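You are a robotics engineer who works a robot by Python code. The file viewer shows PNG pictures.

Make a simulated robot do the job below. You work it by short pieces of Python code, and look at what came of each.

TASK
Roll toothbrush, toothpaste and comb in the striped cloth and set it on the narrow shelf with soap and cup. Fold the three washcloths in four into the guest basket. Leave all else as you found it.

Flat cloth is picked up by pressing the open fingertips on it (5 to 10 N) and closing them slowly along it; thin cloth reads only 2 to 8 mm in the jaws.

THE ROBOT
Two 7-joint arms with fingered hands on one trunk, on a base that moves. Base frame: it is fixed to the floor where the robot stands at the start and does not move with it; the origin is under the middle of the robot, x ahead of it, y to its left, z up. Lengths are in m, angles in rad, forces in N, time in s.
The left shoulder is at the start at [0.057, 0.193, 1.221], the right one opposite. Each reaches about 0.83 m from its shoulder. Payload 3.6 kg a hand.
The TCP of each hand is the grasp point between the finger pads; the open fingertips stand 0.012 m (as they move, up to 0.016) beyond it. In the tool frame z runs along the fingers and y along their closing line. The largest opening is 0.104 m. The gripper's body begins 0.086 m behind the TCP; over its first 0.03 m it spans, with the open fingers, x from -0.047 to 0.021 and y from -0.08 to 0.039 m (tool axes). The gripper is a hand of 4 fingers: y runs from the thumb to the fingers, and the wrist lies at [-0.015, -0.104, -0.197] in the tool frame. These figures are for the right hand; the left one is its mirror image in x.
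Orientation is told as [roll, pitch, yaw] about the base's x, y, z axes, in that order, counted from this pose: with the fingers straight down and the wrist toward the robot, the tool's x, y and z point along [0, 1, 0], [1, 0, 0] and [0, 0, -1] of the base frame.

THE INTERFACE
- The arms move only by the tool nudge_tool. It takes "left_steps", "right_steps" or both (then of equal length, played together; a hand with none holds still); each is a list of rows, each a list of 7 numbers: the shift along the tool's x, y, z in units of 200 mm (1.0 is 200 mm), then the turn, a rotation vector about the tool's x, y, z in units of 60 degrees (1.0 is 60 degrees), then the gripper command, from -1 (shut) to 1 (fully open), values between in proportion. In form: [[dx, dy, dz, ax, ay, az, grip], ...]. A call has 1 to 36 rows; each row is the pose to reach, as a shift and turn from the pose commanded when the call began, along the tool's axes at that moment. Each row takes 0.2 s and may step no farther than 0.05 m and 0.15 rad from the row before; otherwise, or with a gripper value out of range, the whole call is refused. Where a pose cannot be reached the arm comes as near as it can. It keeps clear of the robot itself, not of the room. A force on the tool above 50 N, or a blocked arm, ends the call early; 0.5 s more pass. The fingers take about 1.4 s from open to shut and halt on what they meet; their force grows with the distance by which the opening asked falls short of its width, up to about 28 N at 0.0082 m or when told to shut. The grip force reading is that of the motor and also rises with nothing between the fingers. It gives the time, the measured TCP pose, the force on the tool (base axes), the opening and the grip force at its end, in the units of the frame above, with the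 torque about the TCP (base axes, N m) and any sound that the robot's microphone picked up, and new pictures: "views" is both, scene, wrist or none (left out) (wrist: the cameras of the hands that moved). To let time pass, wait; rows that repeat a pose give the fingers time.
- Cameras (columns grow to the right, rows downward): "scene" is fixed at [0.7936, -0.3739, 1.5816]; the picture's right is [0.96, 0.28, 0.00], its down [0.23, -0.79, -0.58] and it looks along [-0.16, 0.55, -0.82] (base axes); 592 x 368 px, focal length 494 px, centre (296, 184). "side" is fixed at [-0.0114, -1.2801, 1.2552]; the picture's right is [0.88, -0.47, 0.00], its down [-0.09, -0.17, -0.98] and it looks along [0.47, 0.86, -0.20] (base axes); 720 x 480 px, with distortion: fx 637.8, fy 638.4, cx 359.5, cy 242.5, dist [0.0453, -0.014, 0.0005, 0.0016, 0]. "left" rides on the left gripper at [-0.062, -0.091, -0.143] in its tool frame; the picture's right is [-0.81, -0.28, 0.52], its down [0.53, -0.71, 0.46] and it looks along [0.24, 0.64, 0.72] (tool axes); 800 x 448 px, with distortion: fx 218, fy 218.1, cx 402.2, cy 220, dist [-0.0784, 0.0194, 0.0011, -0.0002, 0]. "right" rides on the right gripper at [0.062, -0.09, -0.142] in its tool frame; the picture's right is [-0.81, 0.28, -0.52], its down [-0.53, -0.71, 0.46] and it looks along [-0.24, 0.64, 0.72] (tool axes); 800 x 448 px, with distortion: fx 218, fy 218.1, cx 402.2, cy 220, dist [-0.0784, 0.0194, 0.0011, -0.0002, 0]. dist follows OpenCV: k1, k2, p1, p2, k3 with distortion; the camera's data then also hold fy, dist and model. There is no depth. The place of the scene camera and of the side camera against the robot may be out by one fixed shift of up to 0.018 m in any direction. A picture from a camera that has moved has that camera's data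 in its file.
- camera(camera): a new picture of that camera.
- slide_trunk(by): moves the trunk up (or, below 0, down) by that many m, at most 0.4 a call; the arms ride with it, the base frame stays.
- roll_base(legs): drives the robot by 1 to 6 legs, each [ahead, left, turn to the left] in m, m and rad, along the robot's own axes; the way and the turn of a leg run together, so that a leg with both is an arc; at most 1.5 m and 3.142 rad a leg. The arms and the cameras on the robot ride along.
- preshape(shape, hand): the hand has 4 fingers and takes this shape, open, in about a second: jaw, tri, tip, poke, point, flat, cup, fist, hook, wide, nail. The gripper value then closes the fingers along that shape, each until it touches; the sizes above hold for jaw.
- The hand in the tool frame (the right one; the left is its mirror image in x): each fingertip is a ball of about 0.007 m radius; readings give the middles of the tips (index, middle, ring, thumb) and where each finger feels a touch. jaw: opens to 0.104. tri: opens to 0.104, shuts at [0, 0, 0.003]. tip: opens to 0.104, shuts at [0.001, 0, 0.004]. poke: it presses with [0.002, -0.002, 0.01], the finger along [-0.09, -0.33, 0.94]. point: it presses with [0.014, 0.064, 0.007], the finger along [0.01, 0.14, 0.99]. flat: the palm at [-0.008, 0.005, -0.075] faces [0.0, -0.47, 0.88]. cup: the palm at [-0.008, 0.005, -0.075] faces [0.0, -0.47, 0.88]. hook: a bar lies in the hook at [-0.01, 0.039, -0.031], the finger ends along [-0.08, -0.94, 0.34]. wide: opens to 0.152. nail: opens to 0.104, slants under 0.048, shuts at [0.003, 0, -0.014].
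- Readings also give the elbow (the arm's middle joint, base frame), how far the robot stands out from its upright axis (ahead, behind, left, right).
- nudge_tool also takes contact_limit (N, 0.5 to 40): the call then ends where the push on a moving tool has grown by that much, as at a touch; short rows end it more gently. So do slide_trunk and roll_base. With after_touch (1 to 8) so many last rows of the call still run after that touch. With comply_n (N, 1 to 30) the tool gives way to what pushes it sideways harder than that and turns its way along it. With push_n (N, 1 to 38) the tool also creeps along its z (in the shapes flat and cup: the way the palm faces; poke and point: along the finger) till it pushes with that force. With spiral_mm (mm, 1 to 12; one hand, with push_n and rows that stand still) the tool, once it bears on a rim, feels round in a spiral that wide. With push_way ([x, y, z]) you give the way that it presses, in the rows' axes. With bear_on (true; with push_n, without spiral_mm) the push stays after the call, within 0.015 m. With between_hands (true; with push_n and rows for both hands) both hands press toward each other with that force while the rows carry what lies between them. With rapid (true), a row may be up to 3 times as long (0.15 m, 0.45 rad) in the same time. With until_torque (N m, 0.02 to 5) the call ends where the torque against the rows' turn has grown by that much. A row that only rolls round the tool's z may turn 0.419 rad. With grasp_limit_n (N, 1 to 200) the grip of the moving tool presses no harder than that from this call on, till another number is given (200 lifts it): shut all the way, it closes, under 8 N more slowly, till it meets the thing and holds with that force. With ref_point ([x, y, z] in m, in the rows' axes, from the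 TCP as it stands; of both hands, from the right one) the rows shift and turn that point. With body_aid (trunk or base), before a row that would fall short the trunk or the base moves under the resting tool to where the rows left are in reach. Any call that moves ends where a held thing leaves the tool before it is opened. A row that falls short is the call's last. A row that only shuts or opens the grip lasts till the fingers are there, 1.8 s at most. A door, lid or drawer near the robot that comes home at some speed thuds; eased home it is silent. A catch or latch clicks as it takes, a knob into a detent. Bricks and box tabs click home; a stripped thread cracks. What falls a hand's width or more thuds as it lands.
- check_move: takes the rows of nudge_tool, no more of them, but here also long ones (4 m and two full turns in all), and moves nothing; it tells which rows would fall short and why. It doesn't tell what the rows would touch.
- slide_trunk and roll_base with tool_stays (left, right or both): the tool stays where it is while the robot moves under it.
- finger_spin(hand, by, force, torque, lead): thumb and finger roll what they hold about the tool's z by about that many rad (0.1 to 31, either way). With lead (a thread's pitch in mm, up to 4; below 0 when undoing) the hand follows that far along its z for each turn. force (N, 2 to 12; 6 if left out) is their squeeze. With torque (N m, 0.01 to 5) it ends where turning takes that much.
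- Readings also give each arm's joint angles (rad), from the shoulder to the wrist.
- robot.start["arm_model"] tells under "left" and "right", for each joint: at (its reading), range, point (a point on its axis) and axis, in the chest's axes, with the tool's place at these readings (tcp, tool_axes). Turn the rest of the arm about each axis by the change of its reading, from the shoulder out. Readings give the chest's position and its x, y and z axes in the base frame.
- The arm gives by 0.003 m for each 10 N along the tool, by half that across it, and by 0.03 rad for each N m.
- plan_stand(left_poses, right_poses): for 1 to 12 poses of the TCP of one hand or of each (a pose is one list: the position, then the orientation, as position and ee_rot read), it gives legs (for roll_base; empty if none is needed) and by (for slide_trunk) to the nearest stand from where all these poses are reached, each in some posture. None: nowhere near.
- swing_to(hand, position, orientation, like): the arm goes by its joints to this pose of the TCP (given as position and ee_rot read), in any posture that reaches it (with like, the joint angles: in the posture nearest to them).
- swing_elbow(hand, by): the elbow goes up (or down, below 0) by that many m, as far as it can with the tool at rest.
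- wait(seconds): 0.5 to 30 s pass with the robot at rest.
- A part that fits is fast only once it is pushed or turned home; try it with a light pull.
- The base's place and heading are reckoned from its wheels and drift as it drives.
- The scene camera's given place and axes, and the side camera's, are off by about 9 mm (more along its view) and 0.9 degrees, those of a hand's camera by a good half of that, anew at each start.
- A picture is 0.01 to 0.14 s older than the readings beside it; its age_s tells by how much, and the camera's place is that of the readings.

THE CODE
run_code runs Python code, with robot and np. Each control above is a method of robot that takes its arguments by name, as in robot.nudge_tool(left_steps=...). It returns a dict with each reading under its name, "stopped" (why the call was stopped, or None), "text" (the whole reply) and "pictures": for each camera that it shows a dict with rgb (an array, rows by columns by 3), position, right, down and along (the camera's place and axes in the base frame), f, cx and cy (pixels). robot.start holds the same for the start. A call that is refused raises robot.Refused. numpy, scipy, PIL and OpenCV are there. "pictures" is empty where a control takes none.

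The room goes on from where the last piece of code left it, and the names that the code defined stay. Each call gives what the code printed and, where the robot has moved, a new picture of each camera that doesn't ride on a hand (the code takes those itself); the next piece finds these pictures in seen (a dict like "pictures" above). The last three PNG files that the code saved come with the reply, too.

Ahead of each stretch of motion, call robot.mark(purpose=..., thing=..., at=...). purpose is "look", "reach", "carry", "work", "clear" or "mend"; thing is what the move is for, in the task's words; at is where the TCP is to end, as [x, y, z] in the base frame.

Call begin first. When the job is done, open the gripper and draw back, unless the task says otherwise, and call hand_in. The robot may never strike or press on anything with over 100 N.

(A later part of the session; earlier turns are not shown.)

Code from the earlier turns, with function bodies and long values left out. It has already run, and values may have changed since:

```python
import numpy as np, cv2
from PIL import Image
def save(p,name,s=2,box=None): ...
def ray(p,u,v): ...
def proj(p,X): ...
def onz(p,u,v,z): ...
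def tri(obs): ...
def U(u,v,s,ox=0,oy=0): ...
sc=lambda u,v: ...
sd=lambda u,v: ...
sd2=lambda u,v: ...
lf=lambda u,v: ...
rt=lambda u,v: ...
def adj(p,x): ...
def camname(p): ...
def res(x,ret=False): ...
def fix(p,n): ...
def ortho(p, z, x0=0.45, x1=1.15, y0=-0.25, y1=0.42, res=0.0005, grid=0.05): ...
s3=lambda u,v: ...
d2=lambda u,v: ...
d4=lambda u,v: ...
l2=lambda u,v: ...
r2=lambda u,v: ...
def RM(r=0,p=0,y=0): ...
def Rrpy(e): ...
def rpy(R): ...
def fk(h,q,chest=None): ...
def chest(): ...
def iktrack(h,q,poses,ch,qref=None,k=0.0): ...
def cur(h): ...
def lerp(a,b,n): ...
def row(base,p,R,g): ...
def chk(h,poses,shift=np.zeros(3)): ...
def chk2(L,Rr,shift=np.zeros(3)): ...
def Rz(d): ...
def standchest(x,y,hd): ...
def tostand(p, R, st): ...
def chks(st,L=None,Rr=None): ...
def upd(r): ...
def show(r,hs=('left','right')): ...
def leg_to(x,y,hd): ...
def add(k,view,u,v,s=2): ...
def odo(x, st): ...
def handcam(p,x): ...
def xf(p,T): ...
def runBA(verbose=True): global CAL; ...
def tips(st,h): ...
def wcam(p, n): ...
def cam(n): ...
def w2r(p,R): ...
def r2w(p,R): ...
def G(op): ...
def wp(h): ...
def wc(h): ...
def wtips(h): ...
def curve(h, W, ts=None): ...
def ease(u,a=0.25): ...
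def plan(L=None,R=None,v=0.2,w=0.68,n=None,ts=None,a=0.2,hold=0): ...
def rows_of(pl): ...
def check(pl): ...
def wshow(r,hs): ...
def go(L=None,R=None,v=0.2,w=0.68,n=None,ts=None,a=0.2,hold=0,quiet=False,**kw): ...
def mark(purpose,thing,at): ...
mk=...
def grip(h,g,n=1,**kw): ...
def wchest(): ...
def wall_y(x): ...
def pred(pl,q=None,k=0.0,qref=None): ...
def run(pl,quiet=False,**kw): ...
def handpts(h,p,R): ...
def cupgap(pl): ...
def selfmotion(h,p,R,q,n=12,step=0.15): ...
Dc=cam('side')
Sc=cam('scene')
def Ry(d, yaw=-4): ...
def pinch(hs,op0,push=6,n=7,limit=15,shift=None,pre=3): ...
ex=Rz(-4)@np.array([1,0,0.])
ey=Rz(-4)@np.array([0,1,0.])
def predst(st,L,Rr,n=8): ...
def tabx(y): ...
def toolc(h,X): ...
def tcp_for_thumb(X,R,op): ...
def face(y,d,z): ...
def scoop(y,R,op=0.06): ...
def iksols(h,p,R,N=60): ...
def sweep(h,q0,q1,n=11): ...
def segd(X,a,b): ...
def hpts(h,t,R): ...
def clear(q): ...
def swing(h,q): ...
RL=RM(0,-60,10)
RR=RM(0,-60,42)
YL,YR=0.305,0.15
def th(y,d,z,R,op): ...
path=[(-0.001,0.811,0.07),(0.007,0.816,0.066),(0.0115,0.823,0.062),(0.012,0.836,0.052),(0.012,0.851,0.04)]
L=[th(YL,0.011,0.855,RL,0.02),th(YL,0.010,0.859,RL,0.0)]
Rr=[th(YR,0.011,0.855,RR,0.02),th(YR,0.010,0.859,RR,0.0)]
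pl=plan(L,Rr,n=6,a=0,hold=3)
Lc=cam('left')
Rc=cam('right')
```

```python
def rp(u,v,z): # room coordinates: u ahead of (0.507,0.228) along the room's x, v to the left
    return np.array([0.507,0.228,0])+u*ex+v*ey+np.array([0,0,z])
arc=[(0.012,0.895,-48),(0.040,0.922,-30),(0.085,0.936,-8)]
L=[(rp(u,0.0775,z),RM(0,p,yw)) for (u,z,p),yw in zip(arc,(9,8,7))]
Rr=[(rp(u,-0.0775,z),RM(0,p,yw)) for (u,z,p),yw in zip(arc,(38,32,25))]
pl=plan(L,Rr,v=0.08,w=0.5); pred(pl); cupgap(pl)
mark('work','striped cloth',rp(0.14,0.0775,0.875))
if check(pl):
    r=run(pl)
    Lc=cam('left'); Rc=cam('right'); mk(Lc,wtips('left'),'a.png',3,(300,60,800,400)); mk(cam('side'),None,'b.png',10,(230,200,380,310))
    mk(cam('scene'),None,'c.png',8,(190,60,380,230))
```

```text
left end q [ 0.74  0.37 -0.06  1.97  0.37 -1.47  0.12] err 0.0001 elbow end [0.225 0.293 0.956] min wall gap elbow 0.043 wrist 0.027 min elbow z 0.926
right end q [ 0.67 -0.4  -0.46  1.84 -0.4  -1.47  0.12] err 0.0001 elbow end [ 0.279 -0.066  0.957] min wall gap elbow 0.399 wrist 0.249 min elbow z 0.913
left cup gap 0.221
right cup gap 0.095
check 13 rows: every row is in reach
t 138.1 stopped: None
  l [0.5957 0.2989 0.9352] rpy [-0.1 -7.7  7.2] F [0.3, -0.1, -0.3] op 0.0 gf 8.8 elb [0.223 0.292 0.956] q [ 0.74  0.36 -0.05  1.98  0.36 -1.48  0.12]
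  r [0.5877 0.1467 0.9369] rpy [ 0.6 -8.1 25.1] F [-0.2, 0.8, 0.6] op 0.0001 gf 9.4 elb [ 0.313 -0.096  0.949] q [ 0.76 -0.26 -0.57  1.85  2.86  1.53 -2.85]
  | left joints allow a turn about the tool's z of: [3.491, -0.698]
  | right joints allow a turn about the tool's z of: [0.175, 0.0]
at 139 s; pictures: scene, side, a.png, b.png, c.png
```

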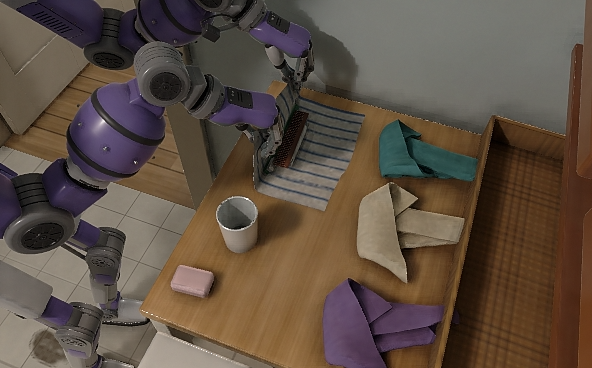

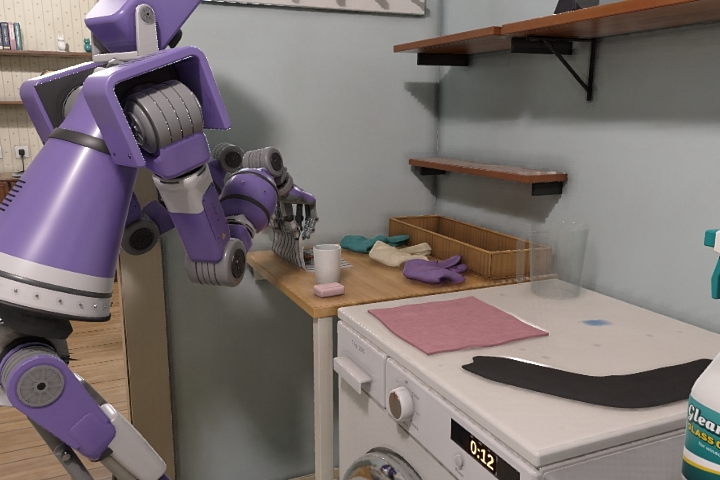

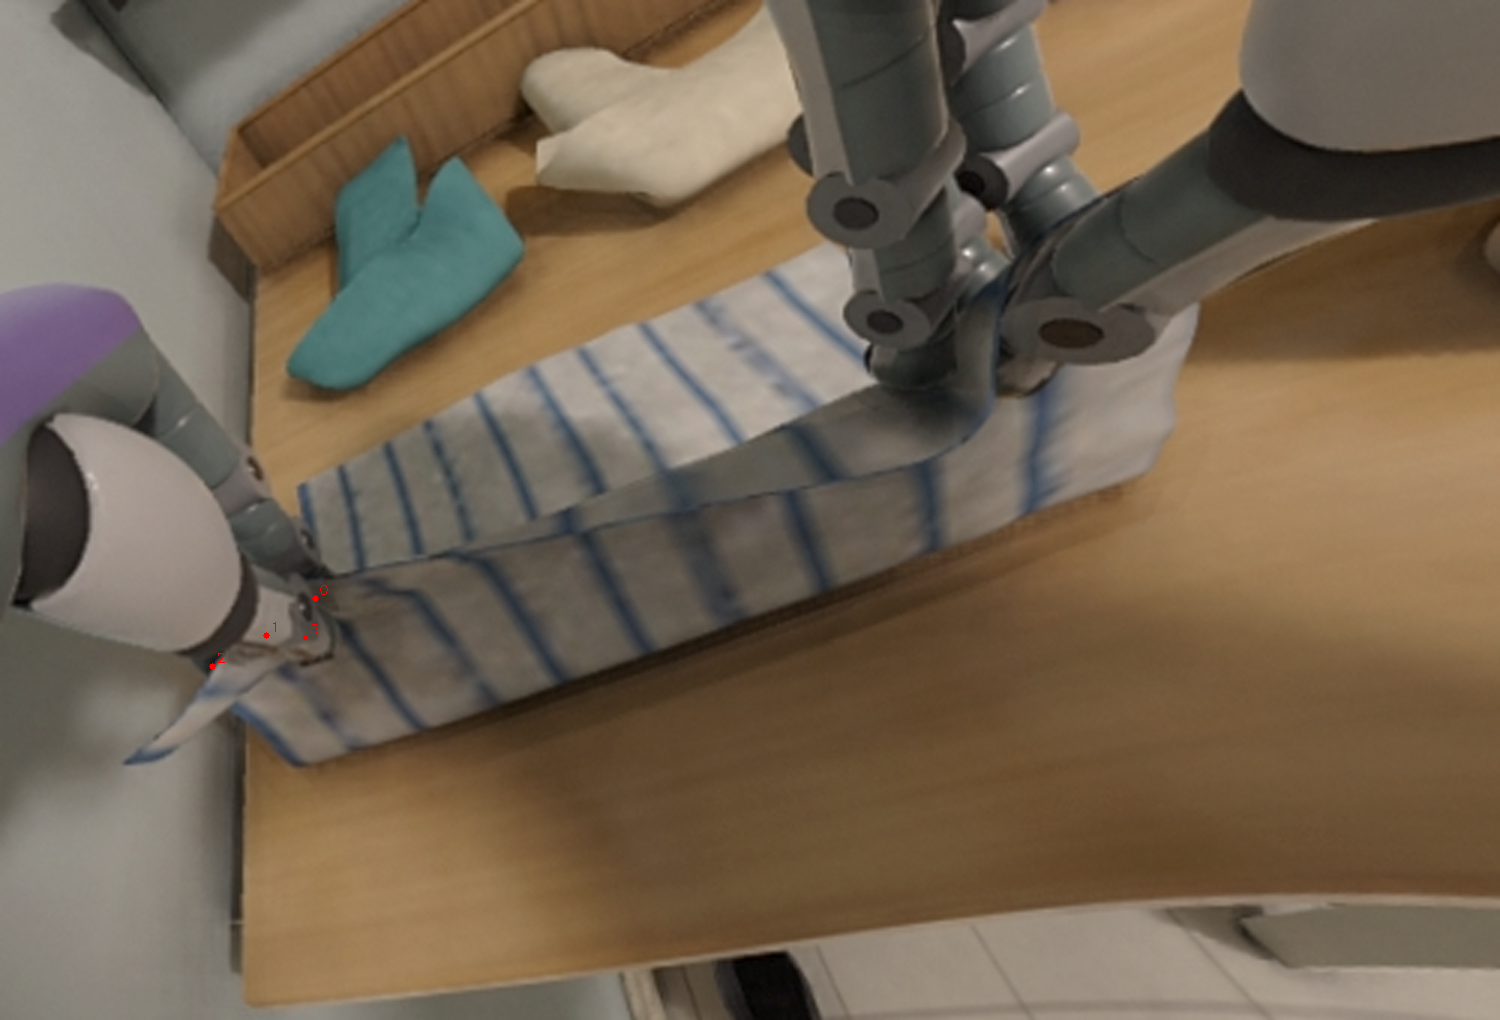

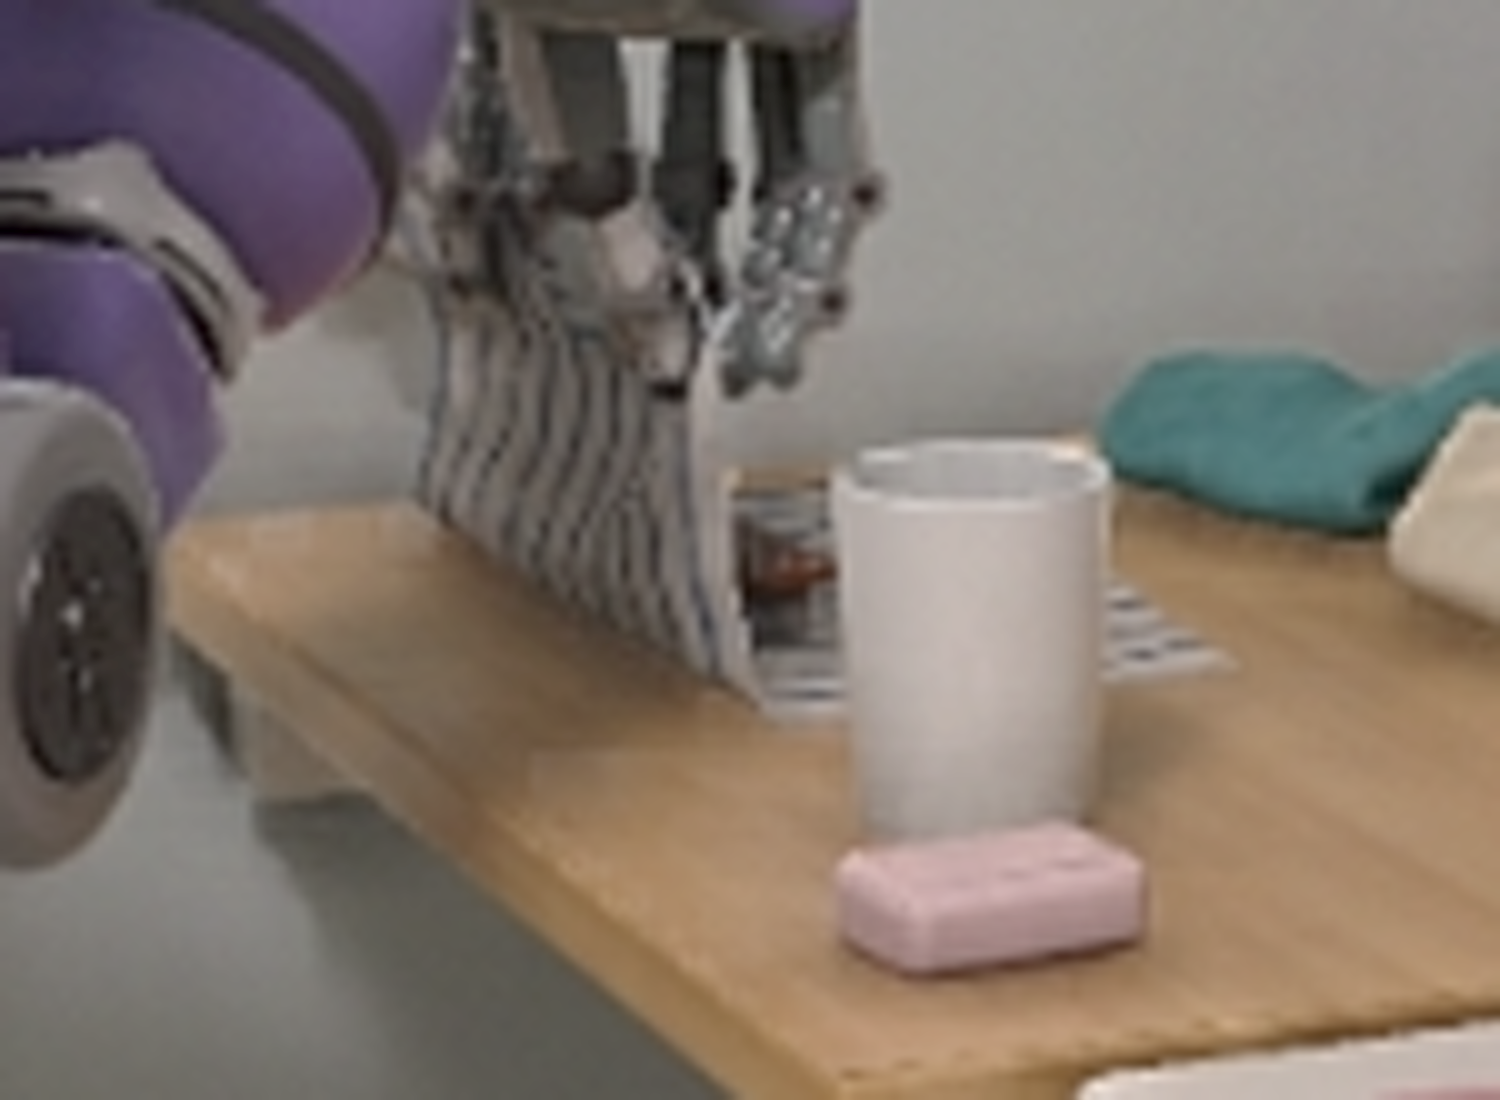

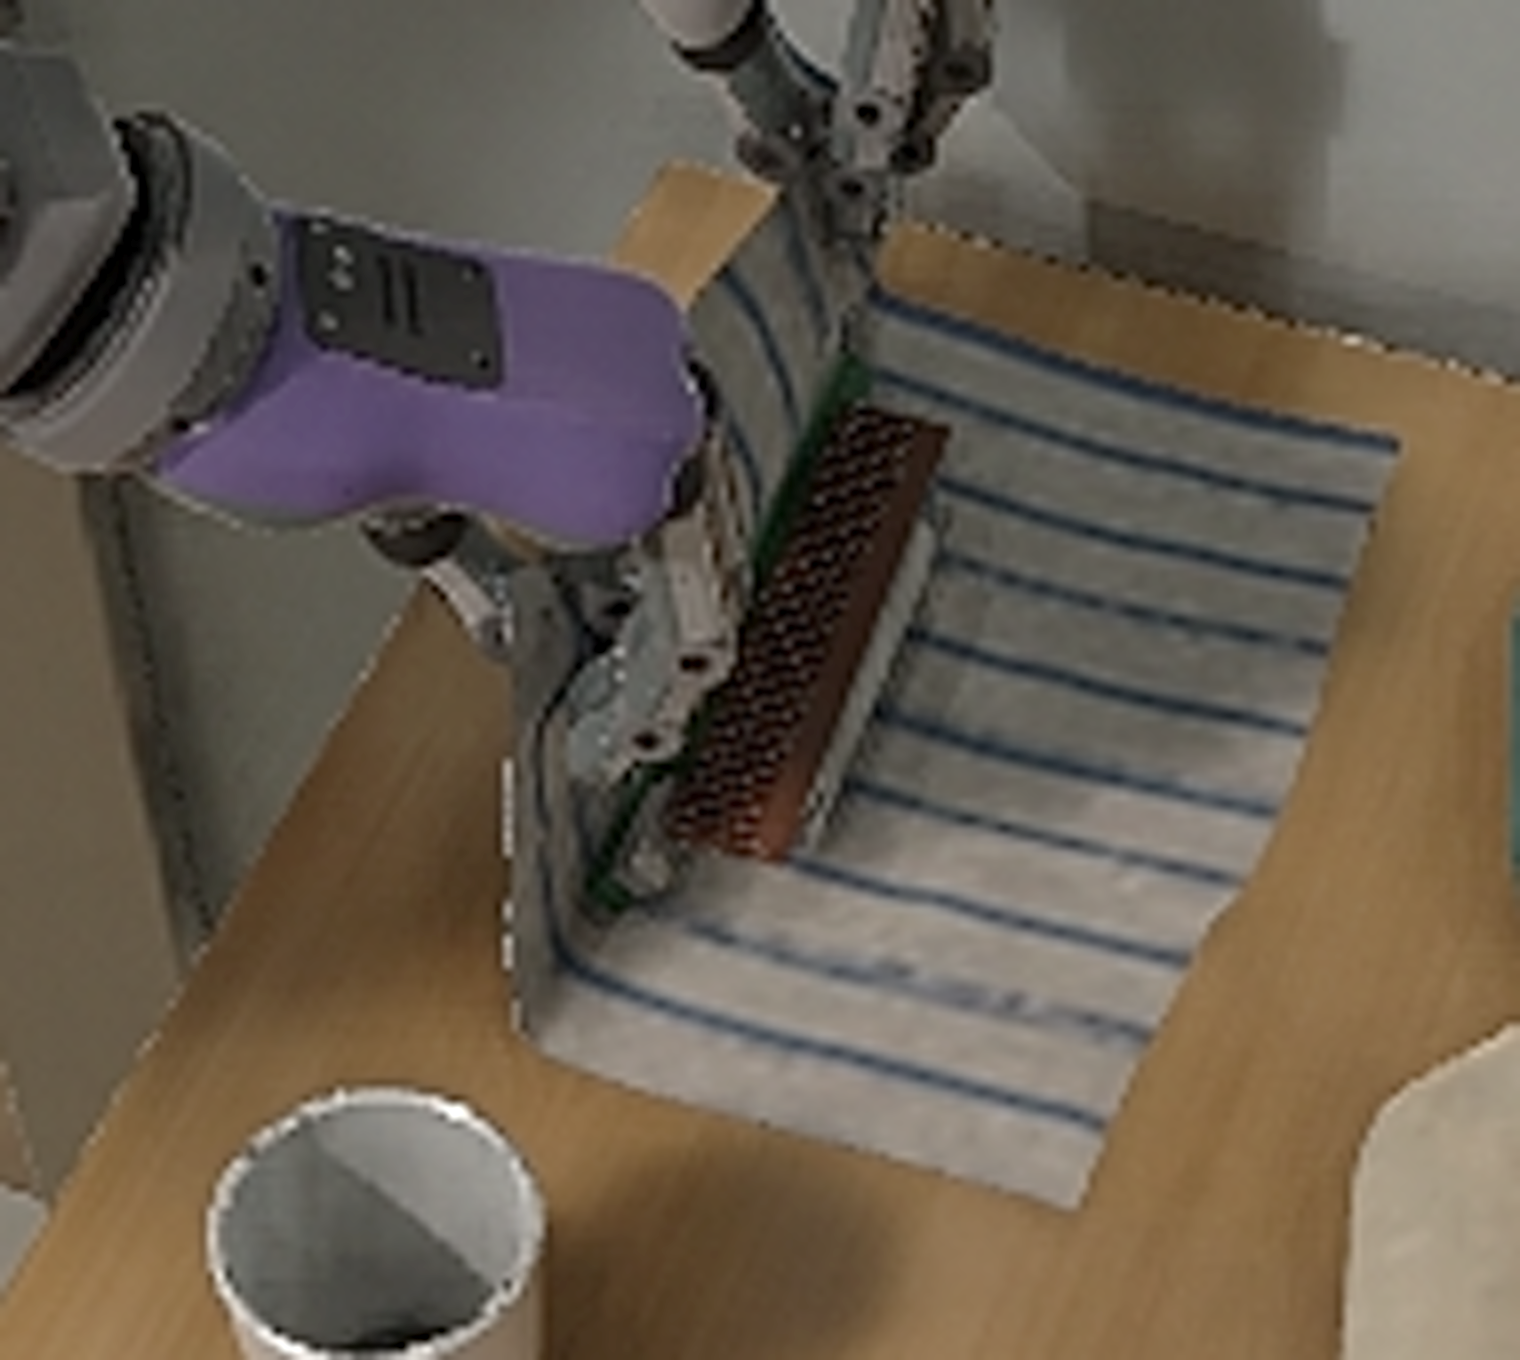

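```python
for pe,yr in[(20,25),(20,15),(10,20),(10,10),(0,20),(0,10),(25,5)]:
    arc=[(0.118,0.925,-8+(pe+8)*0.4),(0.138,0.897,-8+(pe+8)*0.8),(0.14,0.872,pe)]
    L=[(rp(u,0.0775,z),RM(0,p,7)) for (u,z,p) in arc]
    Rr=[(rp(u,-0.0775,z),RM(0,p,25+(yr-25)*k)) for (u,z,p),k in zip(arc,(0.4,0.8,1))]
    pl=plan(L,Rr,v=0.08,w=0.5); print(pe,yr); pred({'right':pl['right']}); check(pl)
```

```text
20 25
right end q [ 1.06 -0.4  -0.23  1.19  2.86  1.61 -3.  ] err 0.0261 elbow end [ 0.374 -0.051  1.014] min wall gap elbow 0.377 wrist 0.208 min elbow z 0.956
check 8 rows: right hand would fall short: row 3, 4, 5, 6, 7, 8 (row 3: the arm would meet the robot's body; short by 0.009 m and 0.052 rad; another posture of the arm reaches the last pose; with body_aid the robot looks for a place from which the rows are in reach)
20 15
right end q [ 1.09 -0.4  -0.24  1.15  2.86  1.62 -2.82] err 0.0130 elbow end [ 0.38 -0.05  1.02] min wall gap elbow 0.376 wrist 0.202 min elbow z 0.956
check 8 rows: right hand would fall short: row 5, 6, 7, 8 (row 5: the arm would meet the robot's body; short by 0.017 m and 0.087 rad; another posture of the arm reaches the last pose; with body_aid the robot looks for a place from which the rows are in reach)
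10 20
right end q [ 0.98 -0.39 -0.29  1.31  2.86  1.52 -2.91] err 0.0000 elbow end [ 0.357 -0.057  0.997] min wall gap elbow 0.384 wrist 0.214 min elbow z 0.955
check 9 rows: right hand would fall short: row 6, 7, 8, 9 (row 6: the arm would meet the robot's body; short by 0.015 m and 0.052 rad; another posture of the arm reaches the last pose; with body_aid the robot looks for a place from which the rows are in reach)
10 10
right end q [ 1.   -0.36 -0.36  1.3   2.84  1.56 -2.68] err 0.0002 elbow end [ 0.363 -0.062  0.998] min wall gap elbow 0.389 wrist 0.203 min elbow z 0.955
check 9 rows: every row is in reach
0 20
right end q [ 0.86 -0.31 -0.4   1.48  2.86  1.4  -2.85] err 0.0001 elbow end [ 0.337 -0.081  0.971] min wall gap elbow 0.408 wrist 0.228 min elbow z 0.954
check 9 rows: every row is in reach
0 10
right end q [ 0.88 -0.32 -0.45  1.44  2.75  1.44 -2.64] err 0.0002 elbow end [ 0.339 -0.076  0.974] min wall gap elbow 0.405 wrist 0.212 min elbow z 0.954
check 9 rows: every row is in reach
25 5
right end q [ 1.15 -0.4  -0.21  1.06  2.86  1.68 -2.65] err 0.0172 elbow end [ 0.392 -0.048  1.032] min wall gap elbow 0.373 wrist 0.198 min elbow z 0.956
check 9 rows: right hand would fall short: row 7, 8, 9 (row 7: joint 2, 5 at its end (1 is at the shoulder); short by 0.005 m and 0.035 rad; another posture of the arm reaches the last pose; with body_aid the robot looks for a place from which the rows are in reach)
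at 139 s; pictures: scene, side
```

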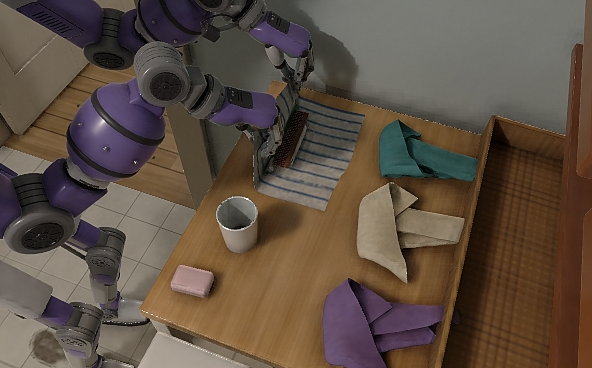

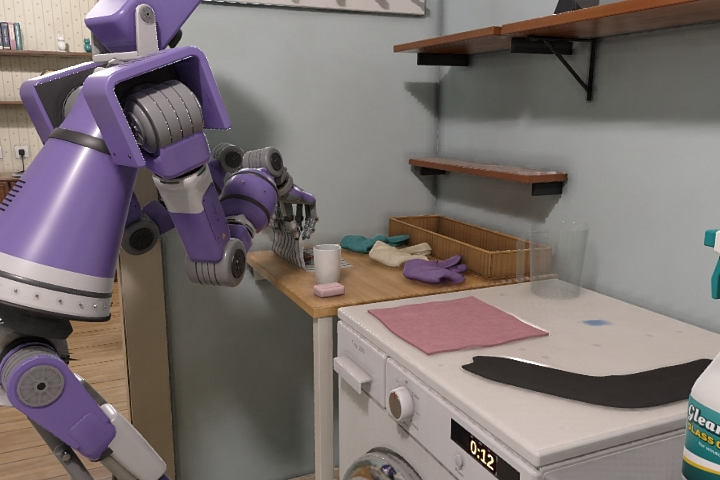

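```python
arc=[(0.116,0.923,0.4),(0.135,0.897,0.8),(0.139,0.872,1)]
L=[(rp(u,0.0775,z),RM(0,-8+23*k,7)) for (u,z,k) in arc]
Rr=[(rp(u,-0.0775,z),RM(0,-8+13*k,25-15*k)) for (u,z,k) in arc]
pl=plan(L,Rr,v=0.06,w=0.5); pred(pl)
def views(s=3):
    global Lc,Rc,Sc,Dc
    Lc=cam('left'); Rc=cam('right'); Sc=cam('scene'); Dc=cam('side')
    def cr(p,box,s):
        im=cv2.resize(p['rgb'][box[1]:box[3],box[0]:box[2]],None,fx=s,fy=s,interpolation=cv2.INTER_CUBIC); return (255*(im/255.)**0.75).astype('u1')
    Image.fromarray(cr(Lc,(280,40,800,420),s)).save('a.png'); Image.fromarray(cr(Rc,(0,40,520,420),s)).save('b.png')
    A=cr(Sc,(220,70,400,230),6); B=cr(Dc,(270,205,405,300),8)
    Image.fromarray(np.vstack([A,B])).save('c.png')
if check(pl):
    r=run(pl); views()
```

```text
left end q [ 1.1   0.26 -0.22  1.31  0.34 -1.57  0.05] err 0.0001 elbow end [0.324 0.276 1.007] min wall gap elbow 0.044 wrist 0.011 min elbow z 0.956
right end q [ 0.93 -0.34 -0.41  1.38  2.8   1.51 -2.66] err 0.0001 elbow end [ 0.35  -0.069  0.985] min wall gap elbow 0.396 wrist 0.208 min elbow z 0.954
check 10 rows: every row is in reach
t 141.7 stopped: None
  l [0.6518 0.2969 0.8748] rpy [-0.1 15.   7. ] F [0.1, -2.3, 0.6] op 0.0 gf 8.8 elb [0.325 0.278 1.007] q [ 1.1   0.26 -0.22  1.31  0.34 -1.57  0.06]
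  r [0.6398 0.142  0.8723] rpy [ 0.5  4.4 10.4] F [0.1, 2.7, -0.3] op 0.0001 gf 8.8 elb [ 0.357 -0.08   0.982] q [ 0.94 -0.3  -0.46  1.4   2.86  1.52 -2.62]
  | left joints allow a turn about the tool's z of: [1.047, -0.349]
  | right joints allow a turn about the tool's z of: [0.349, -0.175]
at 142 s; pictures: scene, side, a.png, b.png, c.png
```

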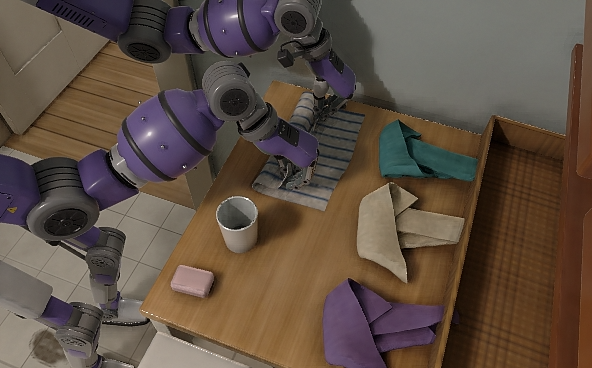

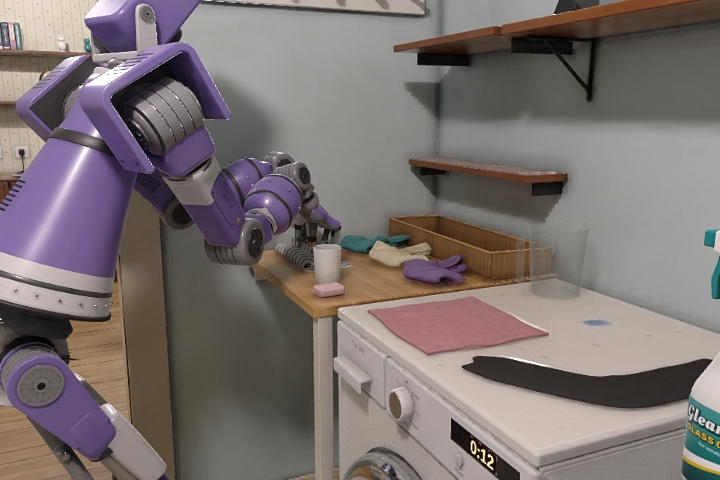

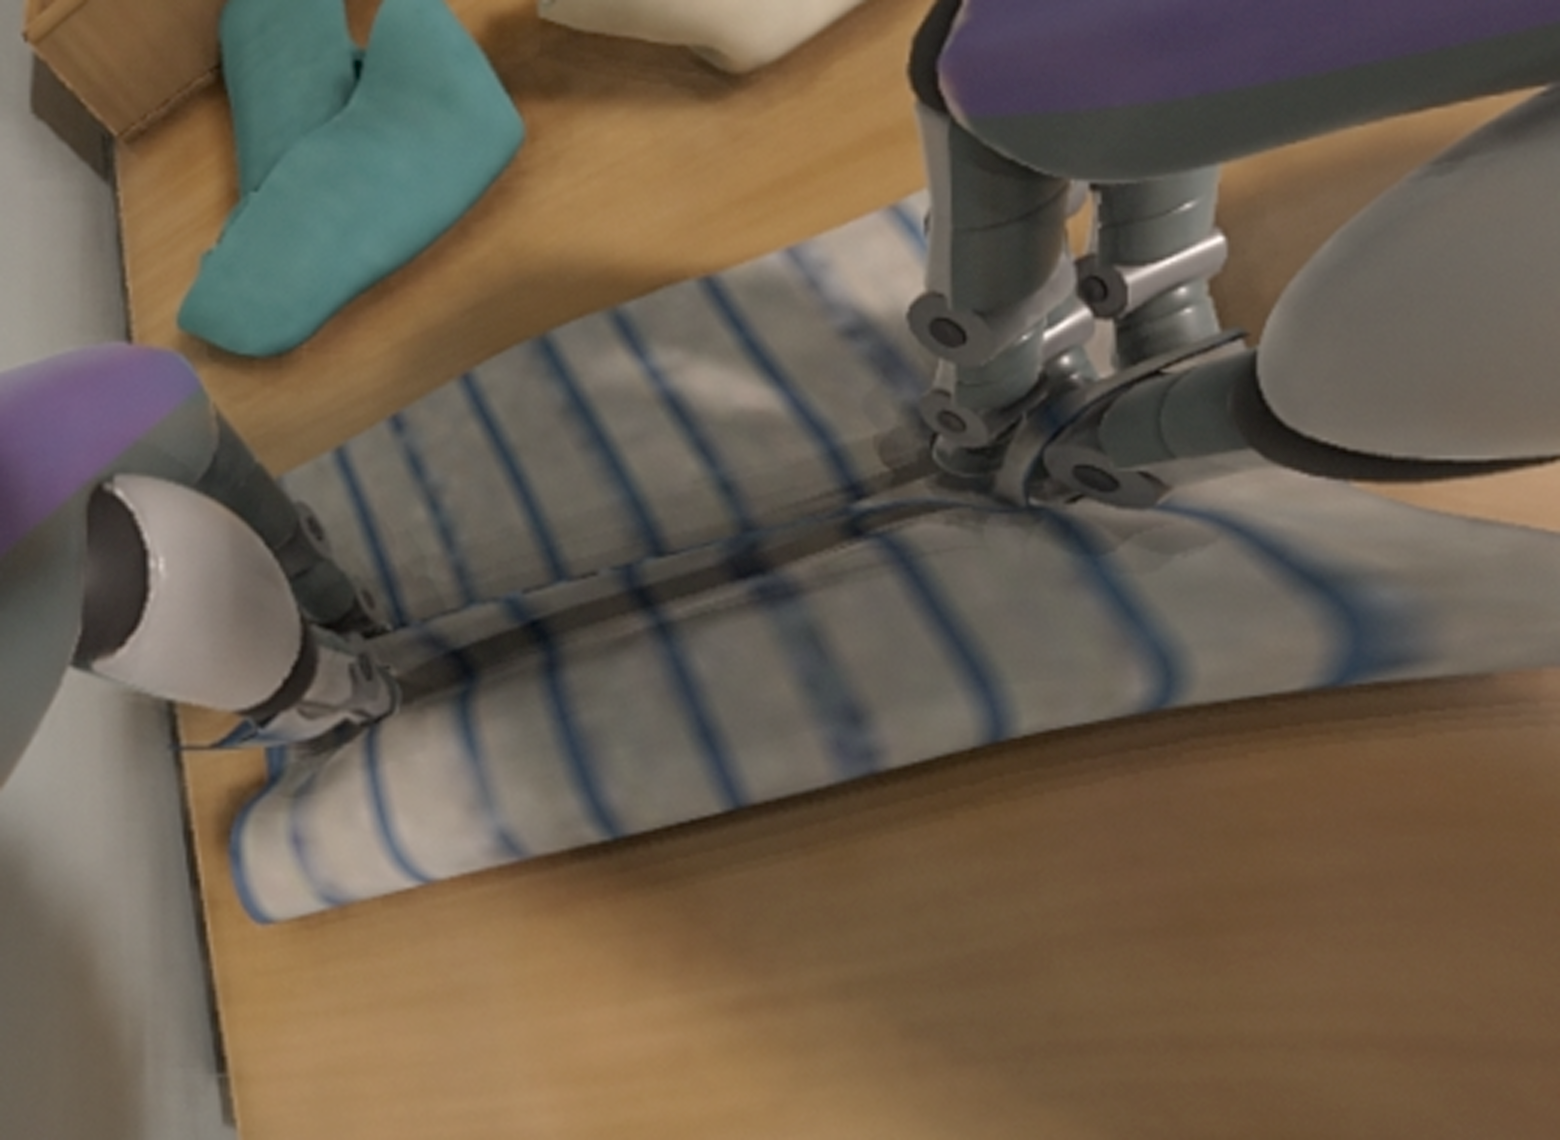

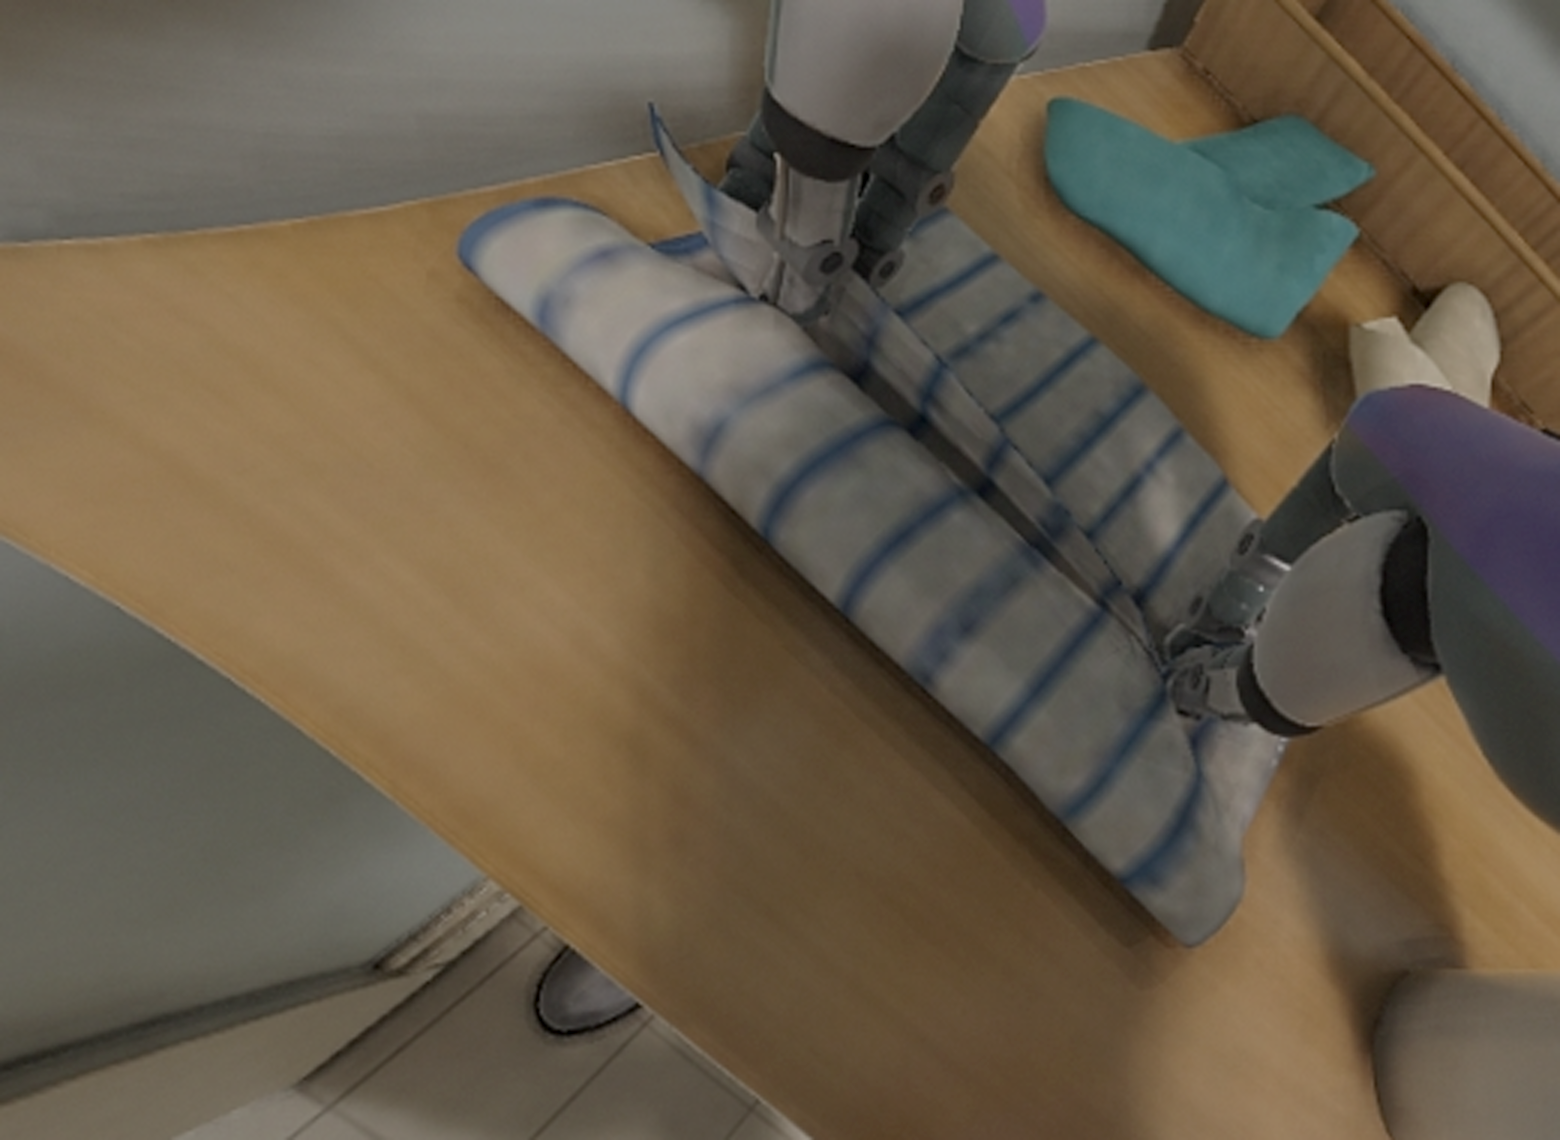

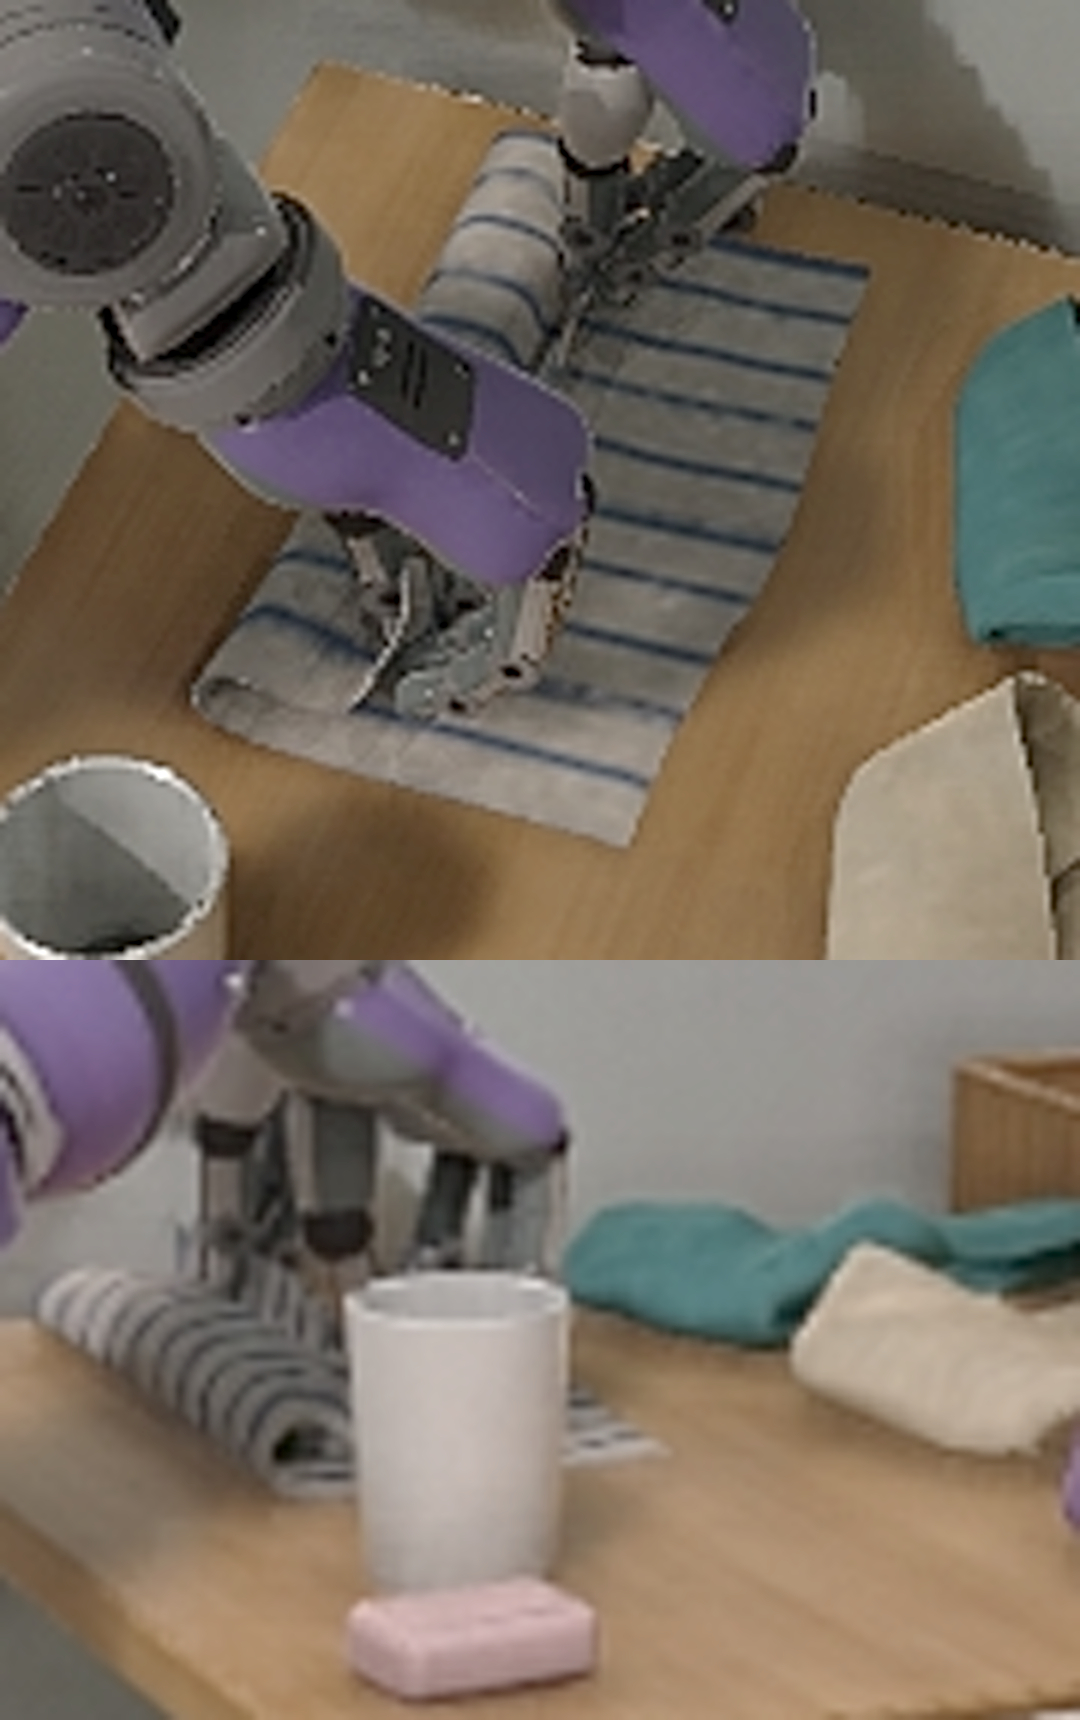

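```python
pL,RLc=wc('left'); pR,RRc=wc('right')
r=go(L=[(pL+[-0.002,-0.004,-0.008],None)],R=[(pR+[0,0.002,-0.007],None)],v=0.04)
mark('clear','striped cloth',[0.66,0.29,0.91])
pL=wc('left')[0]
r=go(L=[(pL+[0.013,0,-0.001],None,G(0.028)),(pL+[0.02,0,0.02],None,G(0.034)),(pL+[0.005,-0.003,0.05],RM(0,5,6),G(0.05))],ts=[0.45,0.75,1],n=11)
views()
```

```text
t 142.5 stopped: None
  l [0.6499 0.2931 0.8673] rpy [ 0.1 14.8  7.1] F [0.1, -0.2, 1.4] op 0.0 gf 9.0 elb [0.322 0.273 1.005] q [ 1.08  0.26 -0.22  1.32  0.34 -1.56  0.06]
  r [0.6385 0.1419 0.8629] rpy [ 0.4  4.5 10.4] F [0.2, 0.0, -0.4] op 0.0001 gf 9.1 elb [ 0.357 -0.078  0.984] q [ 0.93 -0.29 -0.47  1.38  2.85  1.49 -2.61]
  | left joints allow a turn about the tool's z of: [1.047, -0.349]
  | right joints allow a turn about the tool's z of: [0.175, -0.175]
t 145.7 stopped: None
  l [0.6548 0.2892 0.9153] rpy [-0.2  4.8  6.1] F [-0.5, -0.9, 0.8] op 0.0492 gf 0.0 elb [0.304 0.281 0.996] q [ 1.03  0.28 -0.18  1.55  0.35 -1.56  0.08]
  | left joints allow a turn about the tool's z of: [1.396, -0.524]
at 146 s; pictures: scene, side, a.png, b.png, c.png
```

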